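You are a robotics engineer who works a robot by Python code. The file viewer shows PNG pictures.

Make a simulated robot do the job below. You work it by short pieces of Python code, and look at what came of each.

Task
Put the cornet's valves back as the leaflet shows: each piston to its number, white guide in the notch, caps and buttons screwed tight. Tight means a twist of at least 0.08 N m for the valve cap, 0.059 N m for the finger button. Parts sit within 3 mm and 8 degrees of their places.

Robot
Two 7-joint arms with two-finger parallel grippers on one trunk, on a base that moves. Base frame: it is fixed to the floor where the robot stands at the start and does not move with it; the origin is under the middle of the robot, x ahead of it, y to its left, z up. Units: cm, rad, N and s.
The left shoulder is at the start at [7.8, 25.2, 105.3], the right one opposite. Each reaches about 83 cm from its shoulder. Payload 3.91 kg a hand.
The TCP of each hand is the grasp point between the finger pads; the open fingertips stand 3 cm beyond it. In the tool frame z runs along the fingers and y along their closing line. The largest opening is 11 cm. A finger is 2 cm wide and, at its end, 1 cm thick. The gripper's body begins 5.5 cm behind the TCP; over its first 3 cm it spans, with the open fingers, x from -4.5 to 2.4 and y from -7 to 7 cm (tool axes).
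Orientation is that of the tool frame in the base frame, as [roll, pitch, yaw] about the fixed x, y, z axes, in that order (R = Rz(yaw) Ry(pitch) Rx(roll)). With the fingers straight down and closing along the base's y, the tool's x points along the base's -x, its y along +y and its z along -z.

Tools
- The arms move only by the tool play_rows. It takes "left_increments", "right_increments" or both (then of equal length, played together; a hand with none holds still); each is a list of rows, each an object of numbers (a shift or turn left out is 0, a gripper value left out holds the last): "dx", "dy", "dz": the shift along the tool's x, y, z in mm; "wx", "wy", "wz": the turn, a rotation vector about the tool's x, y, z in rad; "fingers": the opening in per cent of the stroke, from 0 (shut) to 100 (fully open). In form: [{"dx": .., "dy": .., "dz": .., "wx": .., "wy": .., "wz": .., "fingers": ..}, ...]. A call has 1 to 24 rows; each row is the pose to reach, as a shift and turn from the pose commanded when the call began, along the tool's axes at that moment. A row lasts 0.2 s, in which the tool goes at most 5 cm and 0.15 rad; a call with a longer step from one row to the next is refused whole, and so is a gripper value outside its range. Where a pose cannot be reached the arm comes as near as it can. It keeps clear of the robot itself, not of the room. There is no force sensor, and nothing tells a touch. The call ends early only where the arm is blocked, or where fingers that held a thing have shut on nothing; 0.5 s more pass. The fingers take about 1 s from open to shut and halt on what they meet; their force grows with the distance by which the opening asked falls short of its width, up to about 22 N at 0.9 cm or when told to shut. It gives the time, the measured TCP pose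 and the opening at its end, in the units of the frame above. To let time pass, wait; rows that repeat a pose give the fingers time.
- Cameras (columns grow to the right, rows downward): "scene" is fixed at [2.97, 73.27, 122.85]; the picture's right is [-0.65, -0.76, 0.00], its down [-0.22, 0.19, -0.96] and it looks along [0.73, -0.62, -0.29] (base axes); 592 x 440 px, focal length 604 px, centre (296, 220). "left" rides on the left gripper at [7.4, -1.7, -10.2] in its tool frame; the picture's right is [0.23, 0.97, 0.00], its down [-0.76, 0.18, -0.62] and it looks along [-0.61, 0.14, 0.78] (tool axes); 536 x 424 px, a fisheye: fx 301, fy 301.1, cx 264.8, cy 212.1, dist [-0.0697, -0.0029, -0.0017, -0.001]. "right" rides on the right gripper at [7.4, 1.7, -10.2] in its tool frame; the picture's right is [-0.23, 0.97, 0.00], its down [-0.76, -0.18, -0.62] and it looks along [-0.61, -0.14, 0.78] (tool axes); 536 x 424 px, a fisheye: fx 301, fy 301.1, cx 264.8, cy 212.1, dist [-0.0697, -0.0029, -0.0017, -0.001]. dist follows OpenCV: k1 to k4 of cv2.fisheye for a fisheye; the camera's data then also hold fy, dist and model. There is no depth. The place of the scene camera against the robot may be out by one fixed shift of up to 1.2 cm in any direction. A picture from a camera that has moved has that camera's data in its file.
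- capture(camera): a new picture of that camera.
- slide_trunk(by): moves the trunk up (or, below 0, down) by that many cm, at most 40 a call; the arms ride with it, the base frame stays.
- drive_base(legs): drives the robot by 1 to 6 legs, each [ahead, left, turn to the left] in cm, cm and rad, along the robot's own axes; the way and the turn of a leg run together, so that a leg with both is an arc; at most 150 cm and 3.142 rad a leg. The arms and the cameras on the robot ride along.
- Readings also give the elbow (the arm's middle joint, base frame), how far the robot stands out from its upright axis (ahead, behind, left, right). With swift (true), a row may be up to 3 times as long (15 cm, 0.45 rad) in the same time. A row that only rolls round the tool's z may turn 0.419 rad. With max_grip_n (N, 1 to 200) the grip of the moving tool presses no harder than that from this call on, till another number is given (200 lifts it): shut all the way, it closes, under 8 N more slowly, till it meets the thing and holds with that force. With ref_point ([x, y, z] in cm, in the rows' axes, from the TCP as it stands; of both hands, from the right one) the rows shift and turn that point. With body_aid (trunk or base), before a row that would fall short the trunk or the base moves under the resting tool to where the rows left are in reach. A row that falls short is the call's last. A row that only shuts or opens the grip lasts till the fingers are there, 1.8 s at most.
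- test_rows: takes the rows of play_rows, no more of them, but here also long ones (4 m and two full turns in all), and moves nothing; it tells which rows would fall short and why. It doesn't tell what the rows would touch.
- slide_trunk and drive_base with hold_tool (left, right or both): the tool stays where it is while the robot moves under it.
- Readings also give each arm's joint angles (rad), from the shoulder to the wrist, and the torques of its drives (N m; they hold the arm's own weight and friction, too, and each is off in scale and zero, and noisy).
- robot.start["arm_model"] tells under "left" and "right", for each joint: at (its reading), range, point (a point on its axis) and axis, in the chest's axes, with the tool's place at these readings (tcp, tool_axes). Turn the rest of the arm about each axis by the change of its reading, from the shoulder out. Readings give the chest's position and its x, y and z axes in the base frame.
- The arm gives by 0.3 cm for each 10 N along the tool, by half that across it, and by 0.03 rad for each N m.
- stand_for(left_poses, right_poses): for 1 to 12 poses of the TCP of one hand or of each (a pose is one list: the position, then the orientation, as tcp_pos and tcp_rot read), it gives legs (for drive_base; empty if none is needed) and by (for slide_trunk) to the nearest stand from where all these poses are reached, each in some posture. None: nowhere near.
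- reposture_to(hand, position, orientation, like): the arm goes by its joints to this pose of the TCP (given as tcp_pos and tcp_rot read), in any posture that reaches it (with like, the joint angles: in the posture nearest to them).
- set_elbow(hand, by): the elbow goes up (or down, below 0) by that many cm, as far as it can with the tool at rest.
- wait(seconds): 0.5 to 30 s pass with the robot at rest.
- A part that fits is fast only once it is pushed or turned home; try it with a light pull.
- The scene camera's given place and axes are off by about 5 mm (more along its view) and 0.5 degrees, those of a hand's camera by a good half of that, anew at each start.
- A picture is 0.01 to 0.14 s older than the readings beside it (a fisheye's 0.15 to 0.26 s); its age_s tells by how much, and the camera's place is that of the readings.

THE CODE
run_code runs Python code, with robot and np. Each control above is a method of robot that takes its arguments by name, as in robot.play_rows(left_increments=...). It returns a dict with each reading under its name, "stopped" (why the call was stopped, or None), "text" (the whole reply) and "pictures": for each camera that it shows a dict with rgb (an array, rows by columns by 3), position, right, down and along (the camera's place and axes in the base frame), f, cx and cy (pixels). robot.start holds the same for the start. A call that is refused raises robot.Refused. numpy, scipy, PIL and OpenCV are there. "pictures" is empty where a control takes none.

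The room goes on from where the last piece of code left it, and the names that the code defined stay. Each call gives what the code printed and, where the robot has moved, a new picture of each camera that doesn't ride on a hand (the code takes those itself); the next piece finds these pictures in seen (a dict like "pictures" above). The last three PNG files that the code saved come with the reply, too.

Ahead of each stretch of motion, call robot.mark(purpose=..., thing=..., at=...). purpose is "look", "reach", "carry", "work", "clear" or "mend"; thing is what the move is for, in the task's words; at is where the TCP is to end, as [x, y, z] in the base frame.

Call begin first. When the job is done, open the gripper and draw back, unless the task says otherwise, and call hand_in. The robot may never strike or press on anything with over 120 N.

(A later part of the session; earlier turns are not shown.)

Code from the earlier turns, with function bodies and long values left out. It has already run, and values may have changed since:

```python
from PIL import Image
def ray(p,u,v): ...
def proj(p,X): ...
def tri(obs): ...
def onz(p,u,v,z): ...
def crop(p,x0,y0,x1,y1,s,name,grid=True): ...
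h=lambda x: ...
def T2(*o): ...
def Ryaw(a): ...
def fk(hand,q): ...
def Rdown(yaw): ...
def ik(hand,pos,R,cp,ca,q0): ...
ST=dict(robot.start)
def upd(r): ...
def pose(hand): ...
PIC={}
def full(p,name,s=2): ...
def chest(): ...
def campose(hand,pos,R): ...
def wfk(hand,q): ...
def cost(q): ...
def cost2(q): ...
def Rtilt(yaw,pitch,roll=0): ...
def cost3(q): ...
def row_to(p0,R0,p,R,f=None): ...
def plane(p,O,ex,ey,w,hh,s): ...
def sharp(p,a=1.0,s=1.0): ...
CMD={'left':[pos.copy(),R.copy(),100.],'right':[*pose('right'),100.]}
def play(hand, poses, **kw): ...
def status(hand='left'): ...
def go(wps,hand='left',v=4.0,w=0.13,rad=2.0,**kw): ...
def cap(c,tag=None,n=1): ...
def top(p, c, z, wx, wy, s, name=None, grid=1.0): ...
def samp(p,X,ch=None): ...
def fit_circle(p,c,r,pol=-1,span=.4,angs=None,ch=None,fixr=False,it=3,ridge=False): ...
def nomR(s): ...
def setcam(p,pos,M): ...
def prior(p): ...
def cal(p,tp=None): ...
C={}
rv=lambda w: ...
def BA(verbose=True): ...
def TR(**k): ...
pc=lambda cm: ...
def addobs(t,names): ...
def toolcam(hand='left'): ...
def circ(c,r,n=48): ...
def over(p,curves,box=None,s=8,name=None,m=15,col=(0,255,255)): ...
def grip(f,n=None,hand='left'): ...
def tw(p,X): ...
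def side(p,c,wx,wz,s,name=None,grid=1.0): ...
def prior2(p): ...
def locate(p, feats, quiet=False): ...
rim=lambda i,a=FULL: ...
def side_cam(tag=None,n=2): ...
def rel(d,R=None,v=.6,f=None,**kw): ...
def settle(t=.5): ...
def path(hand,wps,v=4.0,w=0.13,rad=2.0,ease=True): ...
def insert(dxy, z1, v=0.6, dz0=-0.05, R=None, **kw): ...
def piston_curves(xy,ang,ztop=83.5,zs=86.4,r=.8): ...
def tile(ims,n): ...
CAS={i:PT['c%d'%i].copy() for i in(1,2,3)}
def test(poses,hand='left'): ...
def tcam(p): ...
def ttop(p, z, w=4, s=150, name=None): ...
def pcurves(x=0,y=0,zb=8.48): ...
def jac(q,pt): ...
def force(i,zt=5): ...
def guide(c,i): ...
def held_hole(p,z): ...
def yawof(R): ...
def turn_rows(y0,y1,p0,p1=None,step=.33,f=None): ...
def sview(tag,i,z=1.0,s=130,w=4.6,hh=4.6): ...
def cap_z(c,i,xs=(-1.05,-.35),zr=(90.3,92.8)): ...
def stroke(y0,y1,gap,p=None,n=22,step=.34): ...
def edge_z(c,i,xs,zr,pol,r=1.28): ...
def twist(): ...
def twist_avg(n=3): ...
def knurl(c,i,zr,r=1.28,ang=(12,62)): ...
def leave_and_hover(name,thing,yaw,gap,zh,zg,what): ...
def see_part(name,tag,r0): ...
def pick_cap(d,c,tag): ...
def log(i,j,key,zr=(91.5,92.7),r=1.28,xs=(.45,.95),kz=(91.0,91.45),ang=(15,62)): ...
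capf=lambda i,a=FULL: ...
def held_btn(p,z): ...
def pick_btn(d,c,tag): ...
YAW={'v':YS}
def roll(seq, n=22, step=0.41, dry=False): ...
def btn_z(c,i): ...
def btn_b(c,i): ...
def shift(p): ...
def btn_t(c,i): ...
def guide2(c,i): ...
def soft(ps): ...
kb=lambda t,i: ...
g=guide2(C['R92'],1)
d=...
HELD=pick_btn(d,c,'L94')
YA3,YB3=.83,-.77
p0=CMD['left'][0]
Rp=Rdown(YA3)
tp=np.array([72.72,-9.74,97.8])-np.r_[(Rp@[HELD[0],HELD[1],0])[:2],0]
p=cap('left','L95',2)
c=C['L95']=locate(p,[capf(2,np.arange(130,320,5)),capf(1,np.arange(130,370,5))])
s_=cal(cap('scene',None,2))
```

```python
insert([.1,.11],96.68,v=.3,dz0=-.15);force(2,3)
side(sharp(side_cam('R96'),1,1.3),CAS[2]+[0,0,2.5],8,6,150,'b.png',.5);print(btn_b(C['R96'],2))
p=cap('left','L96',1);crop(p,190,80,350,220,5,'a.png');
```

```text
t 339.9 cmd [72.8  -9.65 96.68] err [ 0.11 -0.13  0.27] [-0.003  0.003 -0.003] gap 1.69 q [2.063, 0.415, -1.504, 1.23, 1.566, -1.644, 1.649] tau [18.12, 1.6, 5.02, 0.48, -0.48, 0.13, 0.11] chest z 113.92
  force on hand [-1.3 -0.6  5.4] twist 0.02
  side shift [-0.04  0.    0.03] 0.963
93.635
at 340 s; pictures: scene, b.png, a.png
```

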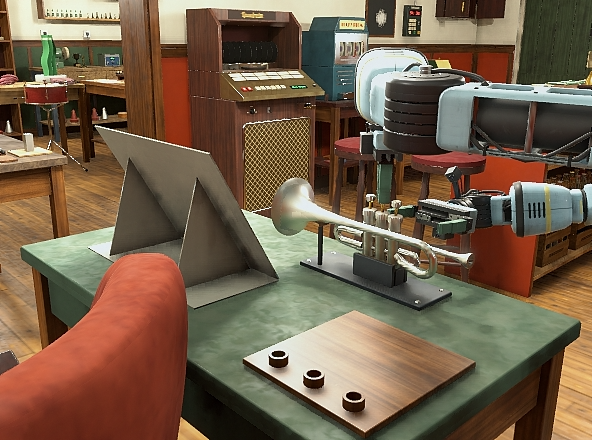

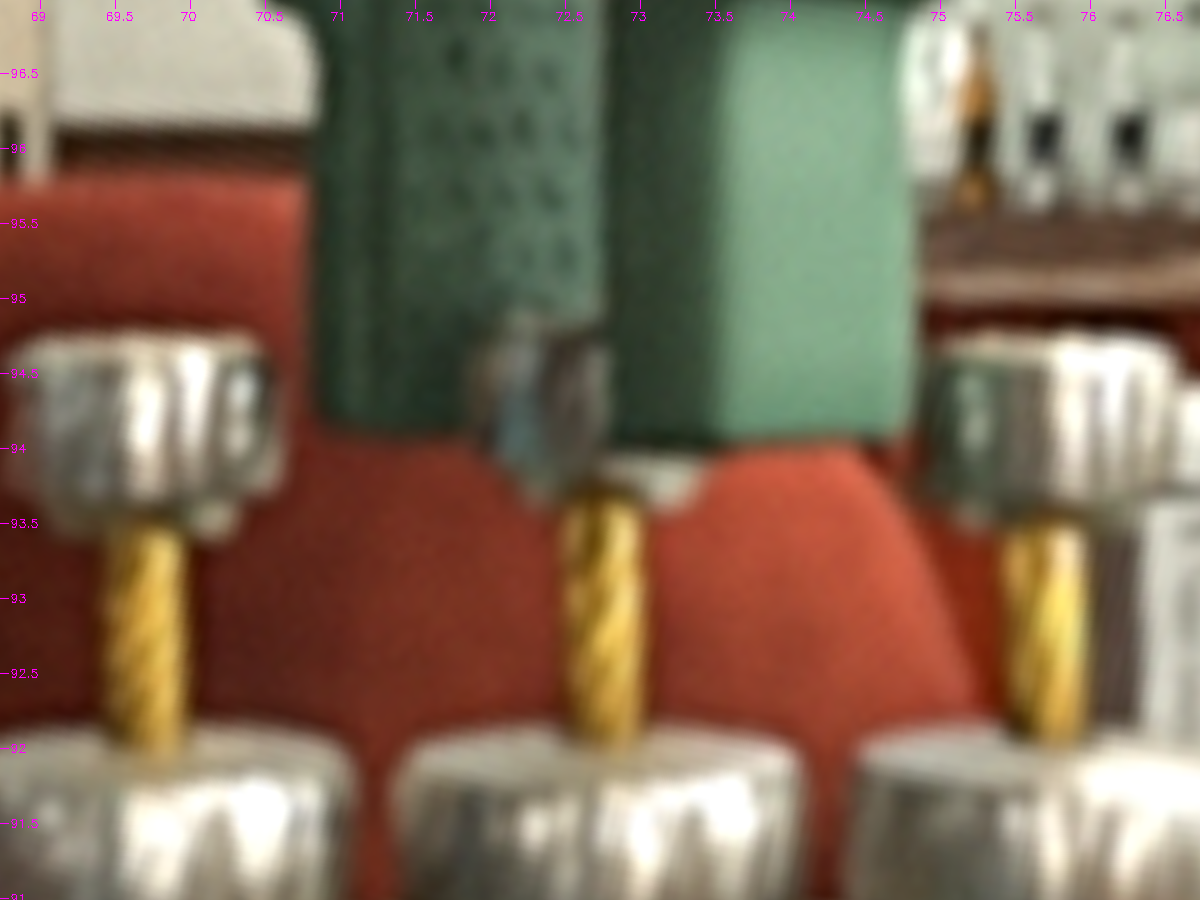

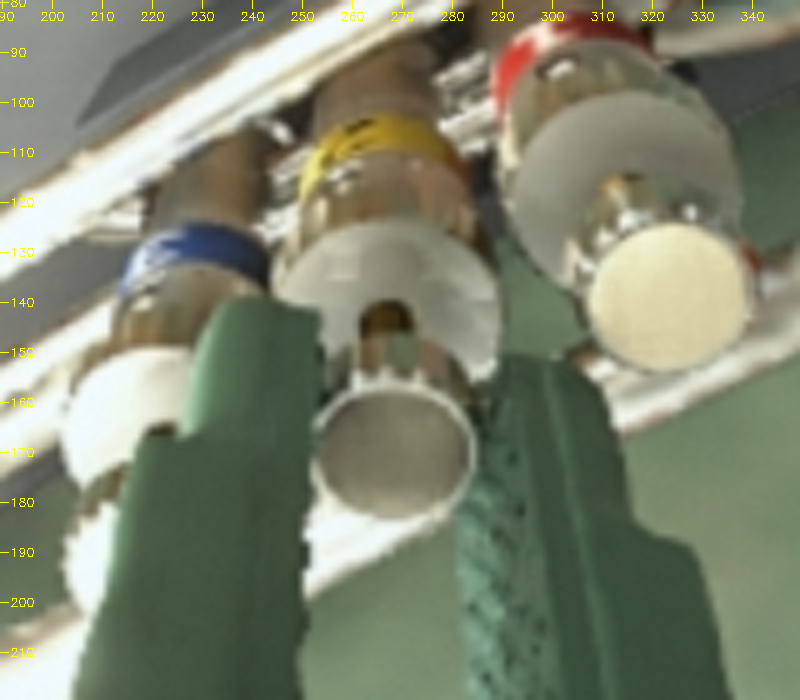

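```python
YAW['v']=YA3
robot.mark(purpose='work',thing='screw finger button 2 tight',at=[72.71,-9.72,96.85])
roll([('y',YB3)]);force(2,3)
def blog(j):
    t='b2_%d'%j;c=side_cam(t);z=edge_z(c,2,(.3,.55),(94.4,95.4),-1,.8);g=guide2(c,2);print('== stroke',j,'twist %.2f top %.3f bottom %.3f guide %.1f'%(twist(),z,btn_b(c,2),g[3]));return z,g[3]
blog(1)
shift([72.71,-9.72,96.88])
for j in range(2,6):
    assert not ST['stopped']
    roll([('f',2.4),('y',YA3),('f',0),('y',YB3)]);force(2,3);blog(j)
Image.fromarray(tile([sview('b2_%d'%t,2,1.2,w=3.2,hh=7,s=120) for t in(1,3,4,5)],4)).save('b.png')
```

```text
t 341.1 cmd [72.8  -9.65 96.68] err [ 0.11 -0.08  0.25] [-0.008  0.005  0.004] gap 1.69 q [2.053, 0.417, -1.491, 1.232, 1.555, -1.648, 0.052] tau [18.65, 1.6, 4.59, 0.81, -0.65, 0.11, 0.05] chest z 114.1
  force on hand [-1.7 -1.   5.5] twist -0.04
  side shift [-0.02  0.    0.05] 0.96
== stroke 1 twist 0.04 top 94.895 bottom 93.605 guide -2.8
t 344.8 cmd [72.71 -9.72 96.88] err [ 0.11  0.   -0.08] [-0.     0.003 -0.005] gap 1.7 q [2.061, 0.417, -1.504, 1.237, 1.56, -1.644, 0.051] tau [21.2, 1.4, 6.83, 0.53, -0.23, -0.09, 0.06] chest z 113.95
  force on hand [ 0.2 -0.6 -0.7] twist -0.03
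  side shift [-0.06  0.    0.07] 0.958
== stroke 2 twist 0.03 top 94.965 bottom 93.680 guide -9.9
t 348.0 cmd [72.71 -9.72 96.88] err [0.02 0.02 0.  ] [ 0.003 -0.003 -0.002] gap 1.7 q [2.065, 0.415, -1.517, 1.239, 1.564, -1.635, 0.058] tau [21.49, 1.16, 6.19, 1.69, 0.22, 0.01, 0.11] chest z 114.08
  force on hand [ 1.5  0.9 -0.1] twist 0.02
  side shift [-0.06  0.    0.07] 0.958
== stroke 3 twist -0.02 top 94.900 bottom 93.640 guide -9.9
t 351.3 cmd [72.71 -9.72 96.88] err [ 0.    0.04 -0.01] [ 0.004 -0.004 -0.002] gap 1.7 q [2.08, 0.419, -1.525, 1.246, 1.573, -1.634, 0.061] tau [21.05, 1.58, 6.89, 1.15, -0.13, 0.13, 0.06] chest z 113.82
  force on hand [-0.1  0.4 -0.3] twist -0.03
  side shift [-0.06  0.    0.05] 0.96
== stroke 4 twist 0.03 top 94.890 bottom 93.600 guide -10.0
t 354.8 cmd [72.71 -9.72 96.88] err [ 0.02 -0.01  0.06] [-0.     0.003 -0.005] gap 1.69 q [2.063, 0.417, -1.51, 1.236, 1.567, -1.639, 0.049] tau [21.73, 1.36, 6.88, 1.11, -0.1, -0.12, 0.08] chest z 114.13
  force on hand [ 0.8 -0.3 -1.4] twist -0.01
  side shift [-0.06  0.    0.08] 0.959
== stroke 5 twist 0.01 top 94.890 bottom 93.615 guide -10.7
at 355 s; pictures: scene, b.png
```

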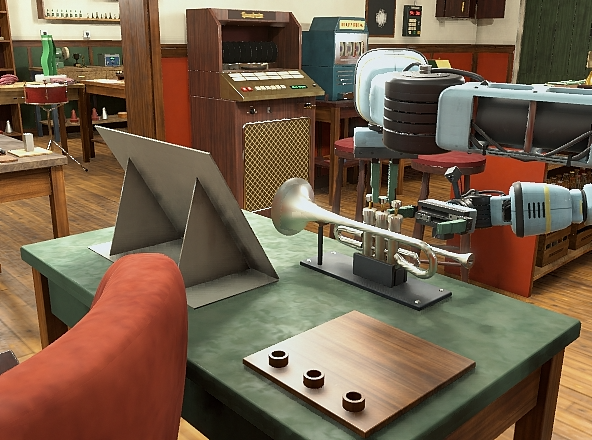

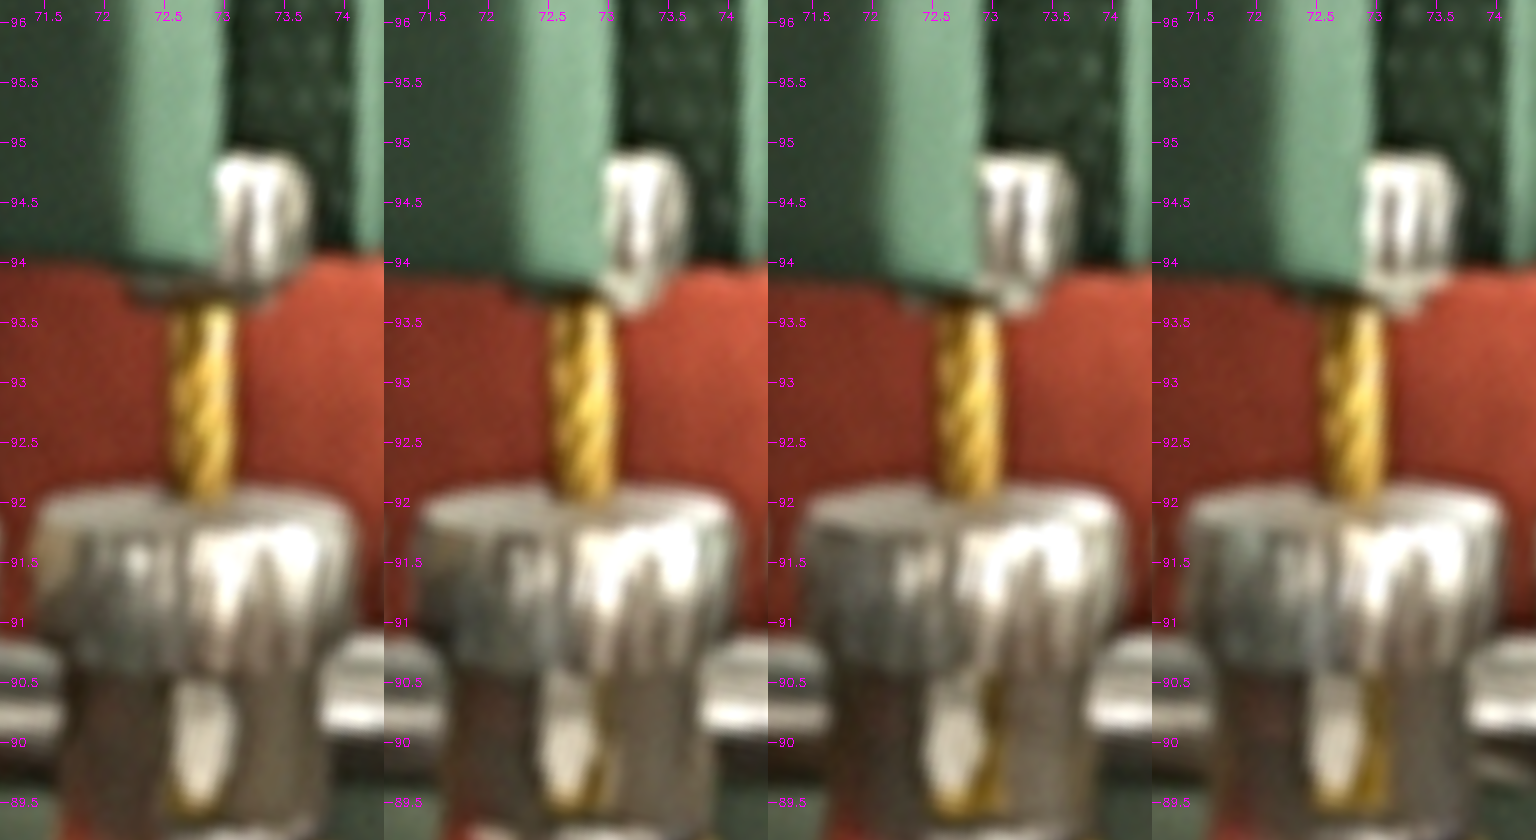

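```python
for j in range(6,14):
    assert not ST['stopped']
    roll([('f',2.4),('y',YA3),('f',0),('y',YB3)]);force(2,3);z,g=blog(j)
    if (twist()>.1 and j>=11) or (j==9 and z>94.88): break
Image.fromarray(tile([sview('b2_%d'%t,2,1.2,w=3.2,hh=7,s=120) for t in range(j-3,j+1)],4)).save('b.png')
```

```text
t 358.1 cmd [72.71 -9.72 96.88] err [ 0.09 -0.01 -0.01] [-0.001 -0.002 -0.004] gap 1.69 q [2.065, 0.419, -1.513, 1.241, 1.566, -1.634, 0.051] tau [20.81, 1.74, 6.37, 1.43, -0.14, -0.09, 0.08] chest z 114.08
  force on hand [ 0.6 -0.3  0.3] twist -0.01
  side shift [-0.06  0.    0.07] 0.959
== stroke 6 twist 0.01 top 94.865 bottom 93.600 guide -9.2
t 361.4 cmd [72.71 -9.72 96.88] err [ 0.09 -0.07 -0.08] [ 0.005 -0.001 -0.007] gap 1.67 q [2.066, 0.417, -1.518, 1.244, 1.562, -1.637, 0.056] tau [21.16, 1.28, 6.78, 1.86, 0.07, 0.01, 0.04] chest z 114.1
  force on hand [ 1.1  0.6 -0.6] twist -0.05
  side shift [-0.07  0.    0.05] 0.959
== stroke 7 twist 0.05 top 94.910 bottom 93.615 guide -9.9
t 364.8 cmd [72.71 -9.72 96.88] err [ 0.09  0.04 -0.01] [-0.    -0.001 -0.003] gap 1.64 q [2.053, 0.415, -1.494, 1.239, 1.548, -1.648, 0.054] tau [21.19, 1.04, 6.69, 1.16, -0.07, -0.05, 0.03] chest z 114.13
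  force on hand [ 0.7  0.  -0.5] twist -0.06
  side shift [-0.07  0.    0.08] 0.96
== stroke 8 twist 0.06 top 94.810 bottom 93.525 guide -10.1
t 368.0 cmd [72.71 -9.72 96.88] err [-0.07 -0.06 -0.01] [ 0.002 -0.006 -0.001] gap 1.65 q [2.065, 0.421, -1.517, 1.25, 1.562, -1.632, 0.065] tau [21.04, 0.8, 6.82, 2.02, 0.16, -0.08, 0.12] chest z 114.13
  force on hand [ 1.7  0.7 -0.7] twist 0.03
  side shift [-0.08  0.    0.06] 0.96
== stroke 9 twist -0.03 top 94.805 bottom 93.535 guide -8.5
t 371.5 cmd [72.71 -9.72 96.88] err [-0.03 -0.07  0.04] [ 0.004 -0.001 -0.004] gap 1.64 q [2.054, 0.415, -1.496, 1.241, 1.55, -1.649, 0.054] tau [21.5, 0.79, 6.01, 1.55, 0.08, -0.2, 0.14] chest z 114.11
  force on hand [ 1.7 -0.  -0.1] twist 0.05
  side shift [-0.08  0.    0.08] 0.96
== stroke 10 twist -0.06 top 94.805 bottom 93.510 guide -6.5
t 375.2 cmd [72.71 -9.72 96.88] err [-0.02 -0.03 -0.01] [ 0.    -0.002  0.001] gap 1.63 q [2.063, 0.419, -1.513, 1.243, 1.562, -1.635, 0.061] tau [21.4, 1.28, 5.86, 1.51, 0.03, -0.27, 0.09] chest z 114.15
  force on hand [ 1.7 -0.4  0. ] twist 0.0
  side shift [-0.07  0.    0.07] 0.959
== stroke 11 twist -0.00 top 94.775 bottom 93.485 guide -6.0
t 378.6 cmd [72.71 -9.72 96.88] err [0.   0.06 0.14] [ 0.002 -0.006  0.003] gap 1.66 q [2.066, 0.419, -1.513, 1.244, 1.564, -1.639, 0.065] tau [20.91, 0.56, 6.65, 1.81, 0.09, 0.06, -0.02] chest z 113.97
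  force on hand [1. 1. 0.] twist -0.11
  side shift [-0.06  0.    0.07] 0.959
== stroke 12 twist 0.11 top 94.755 bottom 93.470 guide -11.3
at 379 s; pictures: scene, b.png
```

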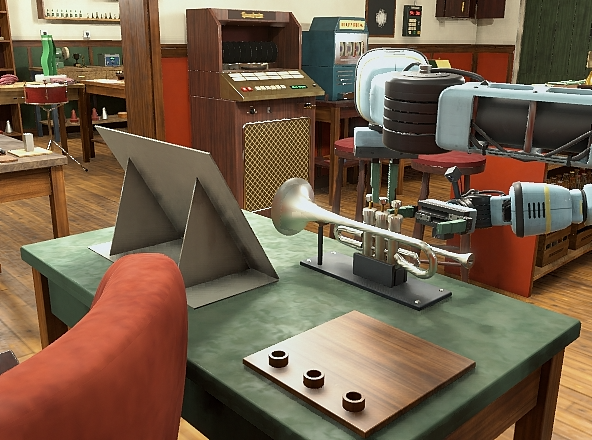

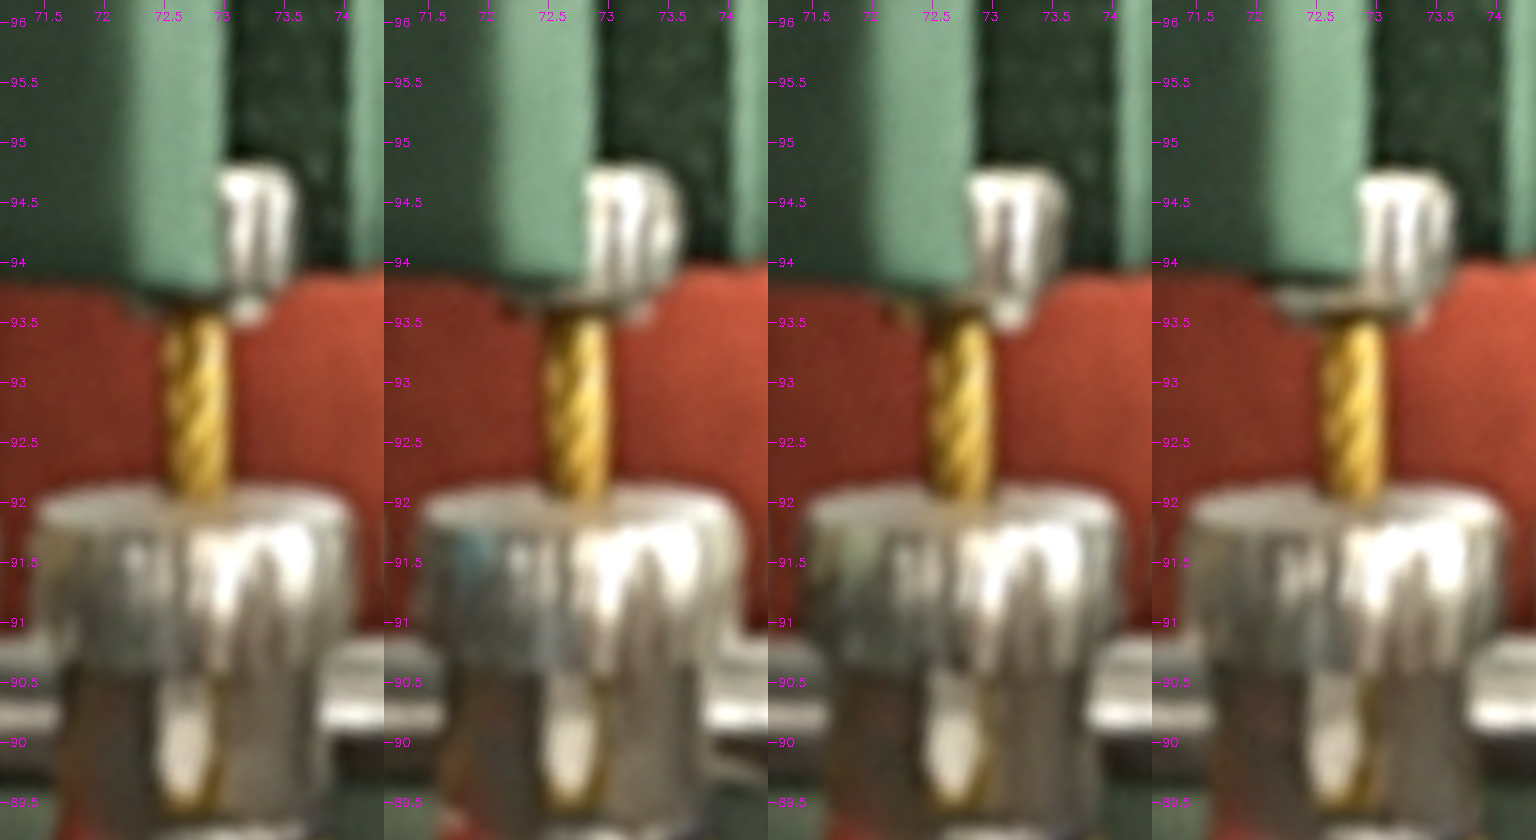

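```python
roll([('f',2.4),('y',-.1),('f',0),('y',YB3)],step=.34);force(2,3);blog(13)
kb2=lambda t:knurl(C[t],2,(93.95,94.5),.82,(15,65))
print('knurl same',np.corrcoef(kb2('b2_12'),kb2('b2_13'))[0,1],np.corrcoef(kb2('b2_11'),kb2('b2_12'))[0,1])
Image.fromarray(tile([sview('b2_%d'%t,2,1.2,w=3.2,hh=7,s=120) for t in(11,12,13)],3)).save('b.png')
```

```text
t 381.2 cmd [72.71 -9.72 96.88] err [0.01 0.04 0.11] [-0.     0.     0.001] gap 1.66 q [2.063, 0.417, -1.511, 1.237, 1.567, -1.639, 0.058] tau [20.99, 1.19, 6.47, 1.54, -0.27, -0.01, -0.06] chest z 114.02
  force on hand [ 0.  -0.3  0.1] twist -0.15
  side shift [-0.06  0.    0.06] 0.958
== stroke 13 twist 0.15 top 94.750 bottom 93.455 guide -12.0
knurl same 0.9934493944778655 0.896642455829891
at 381 s; pictures: scene, b.png
```

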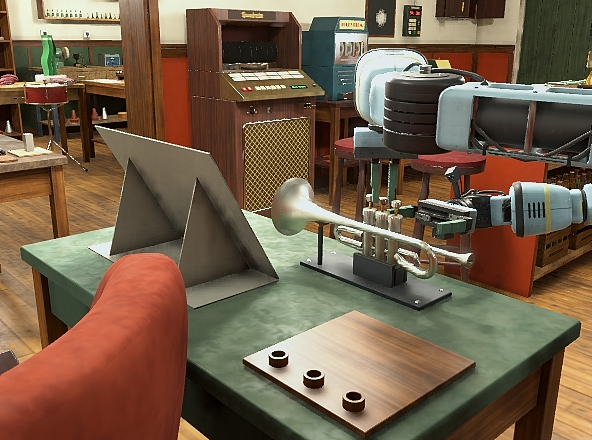

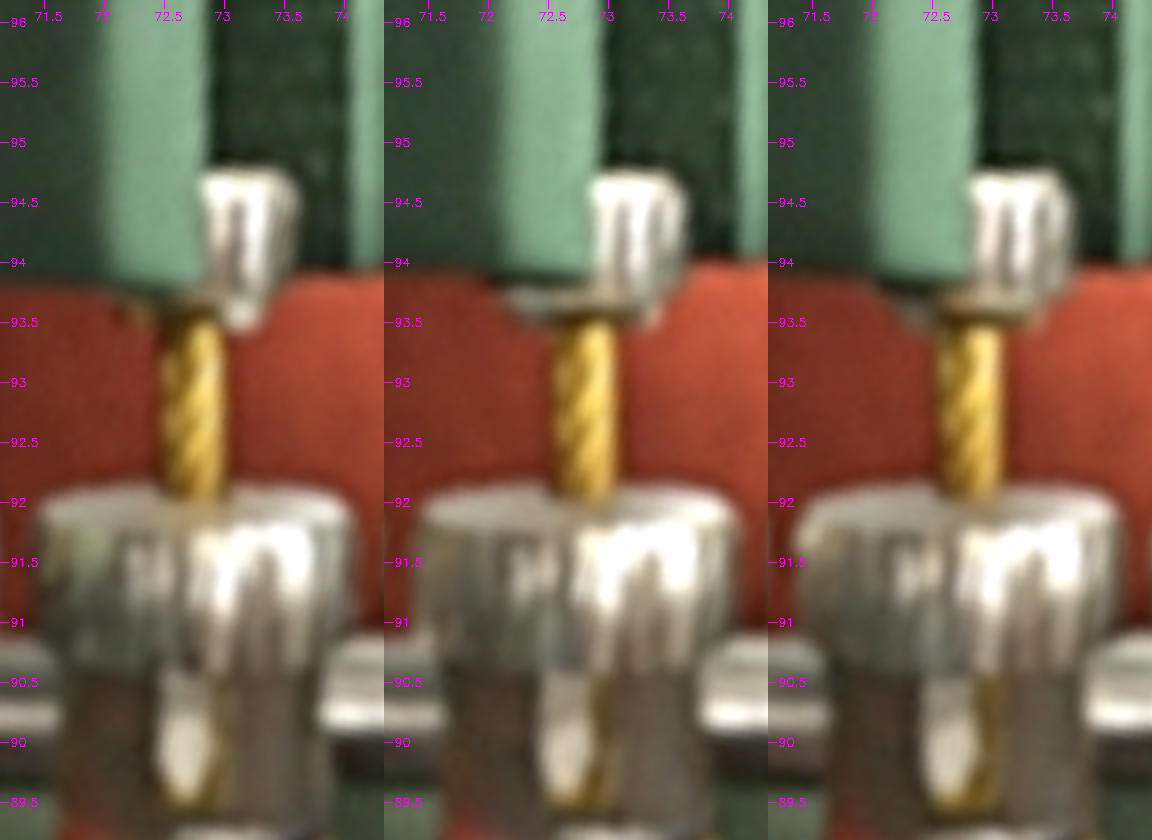

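```python
robot.mark(purpose='work',thing='centre the guide of piston 2 in its notch',at=[72.71,-9.72,96.88])
roll([('y',YB3+.18)],step=.06);side_cam('R97');g=guide2(C['R97'],2);print(g,twist())
Image.fromarray(tile([sview(t,2,1.2,w=3.2,hh=7,s=120) for t in('b2_13','R97')],2)).save('b.png')
```

```text
t 382.1 cmd [72.71 -9.72 96.88] err [-0.02 -0.04  0.1 ] [-0.003  0.002 -0.003] gap 1.63 q [2.059, 0.417, -1.503, 1.241, 1.56, -1.644, 0.236] tau [21.04, 1.35, 6.48, 1.54, -0.21, 0.09, 0.05] chest z 114.02
  side shift [-0.07  0.    0.06] 0.959
(np.float64(0.008), np.float64(0.4), np.float64(0.065), np.float64(-4.8)) 0.035
at 382 s; pictures: scene, b.png
```

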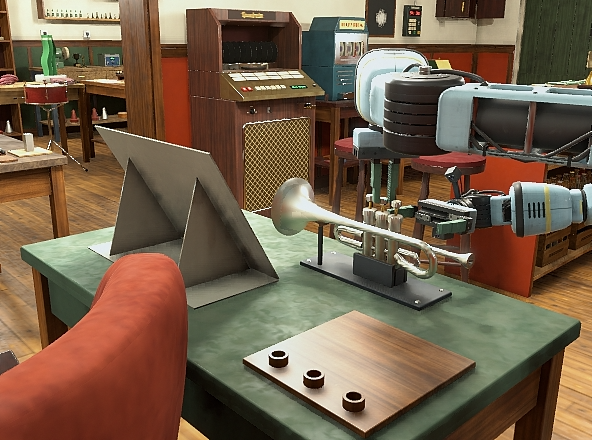

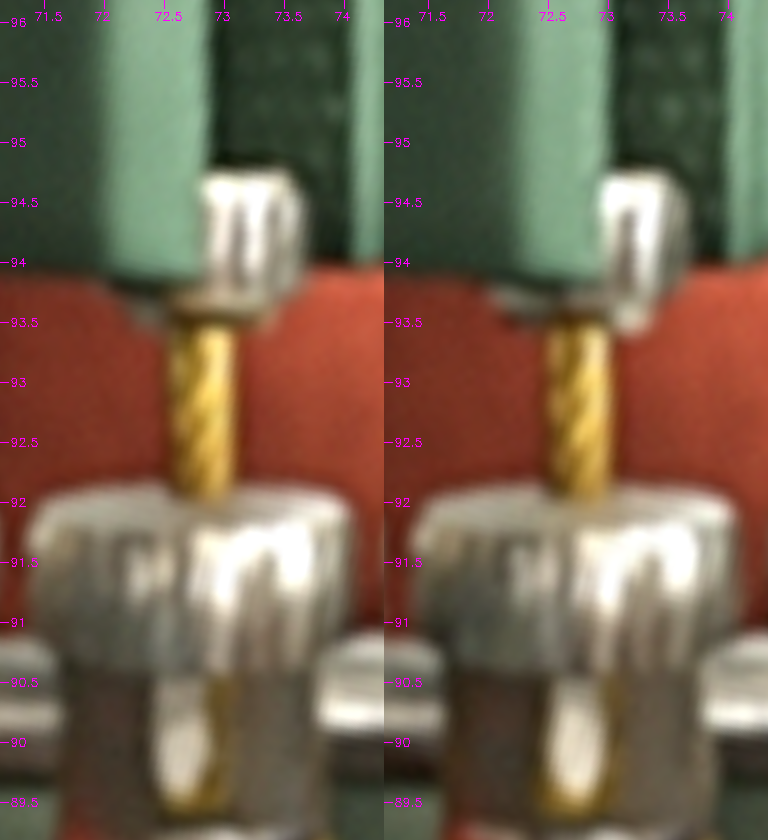

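```python
robot.mark(purpose='clear',thing='finger button 2',at=[66,-3,110])
roll([('y',YB3+.215),('f',2.6)])
p0=CMD['left'][0]
go([(p0+[0,0,4],None,None),([66,-3,110],Rdown(0),pc(8))],rad=2)
c2=side_cam('R98',4);side(sharp(c2,1,1.3),CAS[2]+[0,0,0],9.6,9,110,'b.png')
print([guide2(c2,i) for i in(1,2,3)],[btn_t(c2,i) for i in(1,2,3)],[btn_b(c2,i) for i in(1,2,3)])
print('cap knurls unchanged',[round(np.corrcoef(knurl(C['R67'],i,(91,91.45),1.28,(-10,55)),knurl(c2,i,(91,91.45),1.28,(-10,55)))[0,1],2) for i in(1,2,3)])
p=cap('left','L98',2);full(p,'a.png')
```

```text
t 382.8 cmd [72.71 -9.72 96.88] err [-0.03 -0.04  0.1 ] [-0.002 -0.     0.   ] gap 2.63 q [2.058, 0.417, -1.501, 1.243, 1.559, -1.644, 0.274] tau [21.25, 1.24, 6.19, 1.09, -0.15, -0.01, -0.01] chest z 114.0
t 384.9 cmd [ 66.  -3. 110.] err [ 0.08  0.02 -0.03] [-0.002 -0.004 -0.001] gap 7.95 q [2.327, 0.665, -1.506, 1.52, 1.782, -1.813, 0.894] tau [18.62, -0.25, 6.71, -0.33, -0.19, -0.02, 0.02] chest z 113.96
  side shift [-0.05  0.    0.06] 0.959
[(np.float64(0.03), np.float64(0.4), np.float64(0.0), np.float64(-0.1)), (np.float64(0.083), np.float64(0.42), np.float64(0.055), np.float64(-0.2)), (np.float64(0.025), np.float64(0.42), np.float64(-0.007), np.float64(0.0))] [np.float64(94.78), np.float64(94.77), np.float64(94.765)] [np.float64(93.49), np.float64(93.46), np.float64(93.46)]
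cap knurls unchanged [np.float64(0.96), np.float64(0.98), np.float64(0.93)]
at 385 s; pictures: scene, b.png, a.png
```

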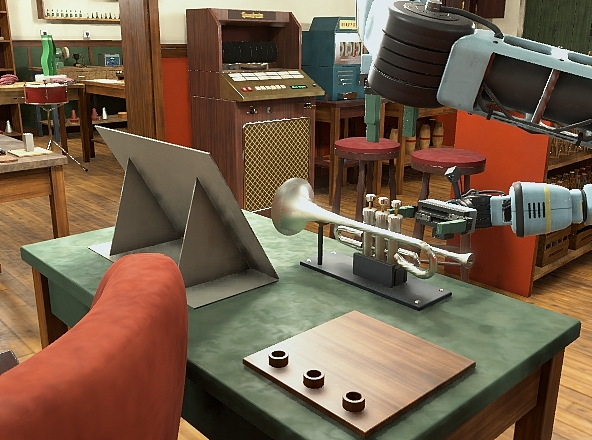

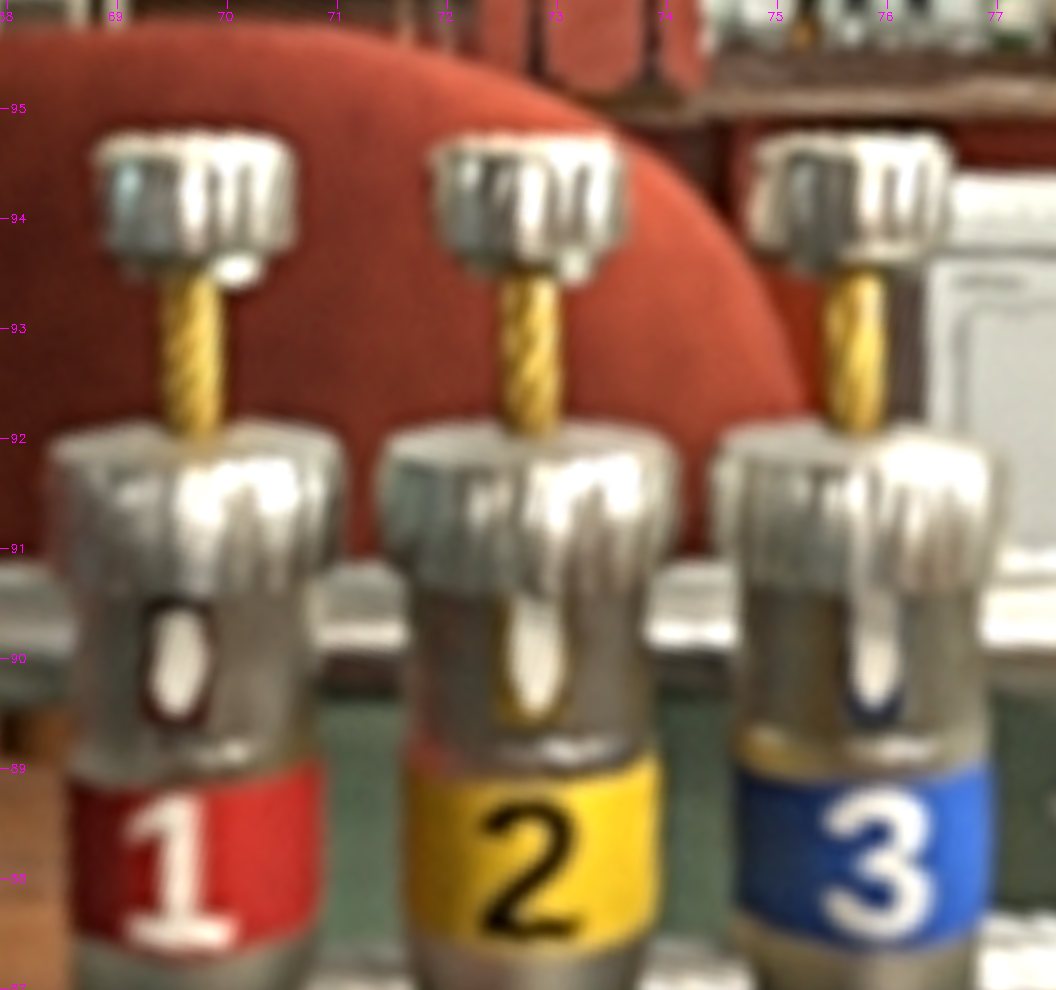

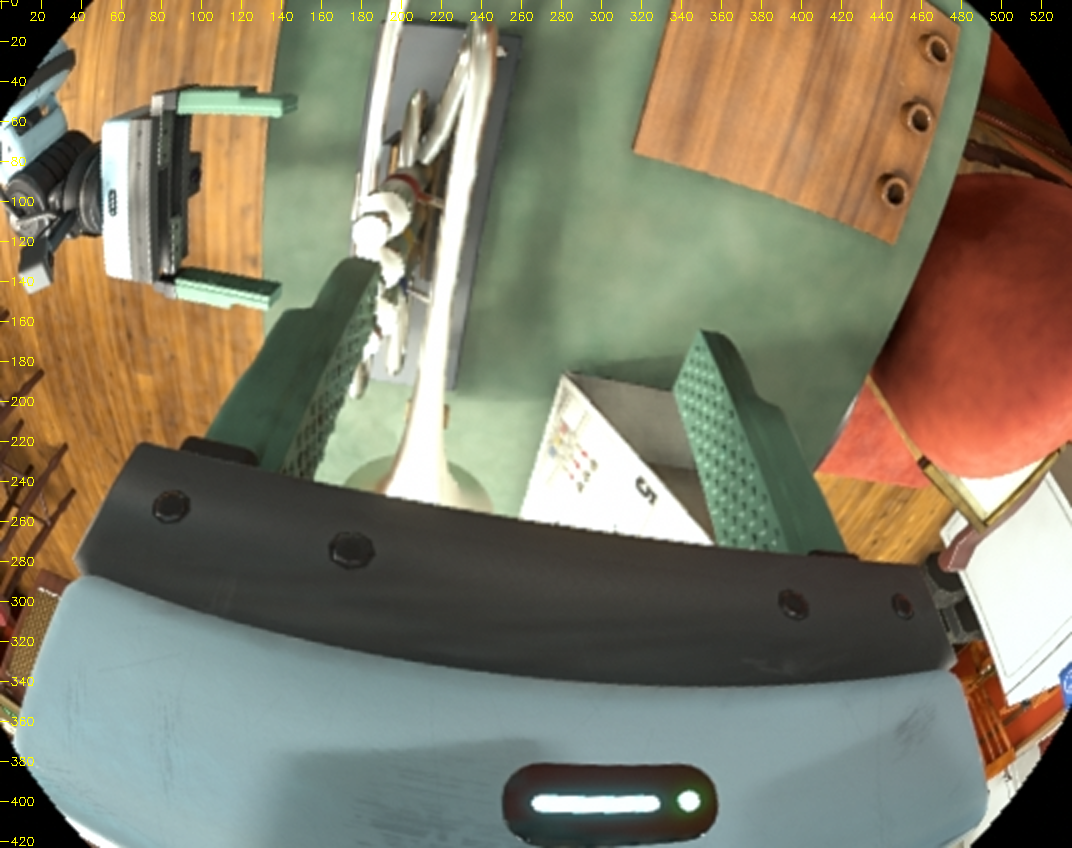

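```python
pe=CMD['right'][0]+[-7,-14,6]
robot.mark(purpose='clear',thing='the cornet',at=pe.round(1).tolist())
r=go([(pe,None,None)],hand='right');print(r['stopped'])
crop(cap('scene',None,2),260,165,490,320,5,'a.png',False);
```

```text
t 386.5 cmd [ 64.   -33.7   95.15] err [ 0.01  0.   -0.09] [-0. -0. -0.] gap 11.0 q [1.237, 0.67, -0.935, 1.534, -0.513, 0.925, -1.606] tau [11.46, 2.33, 4.65, 3.32, 1.05, -0.14, -0.35] chest z 113.96
None
at 386 s; pictures: scene, a.png
```

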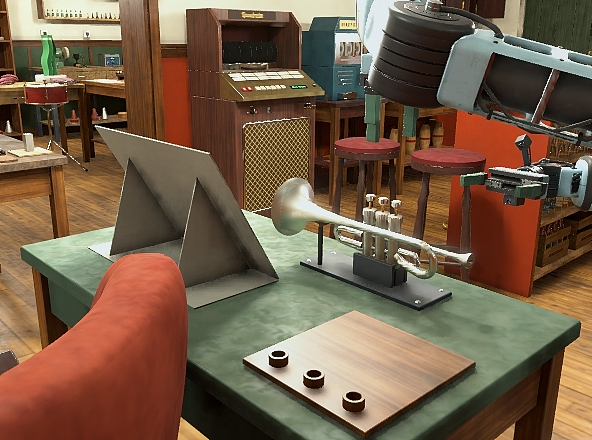

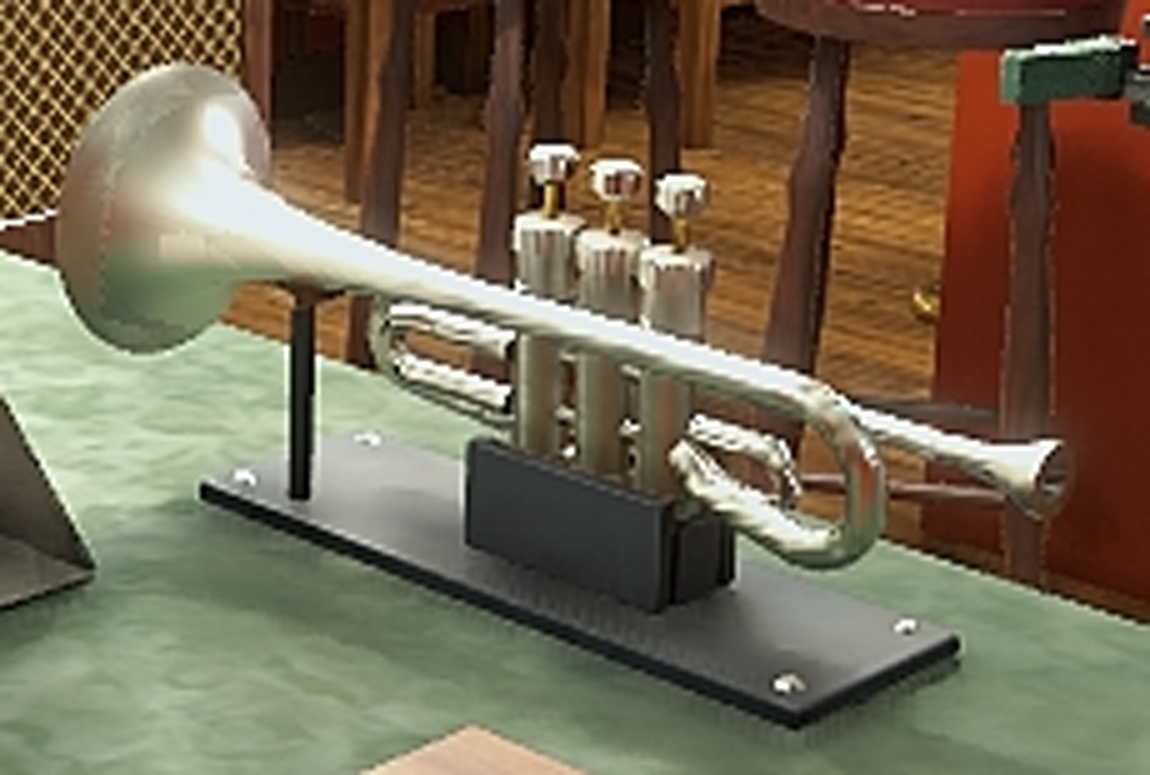

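Request:
hand_in()

```text
Handed in.
```

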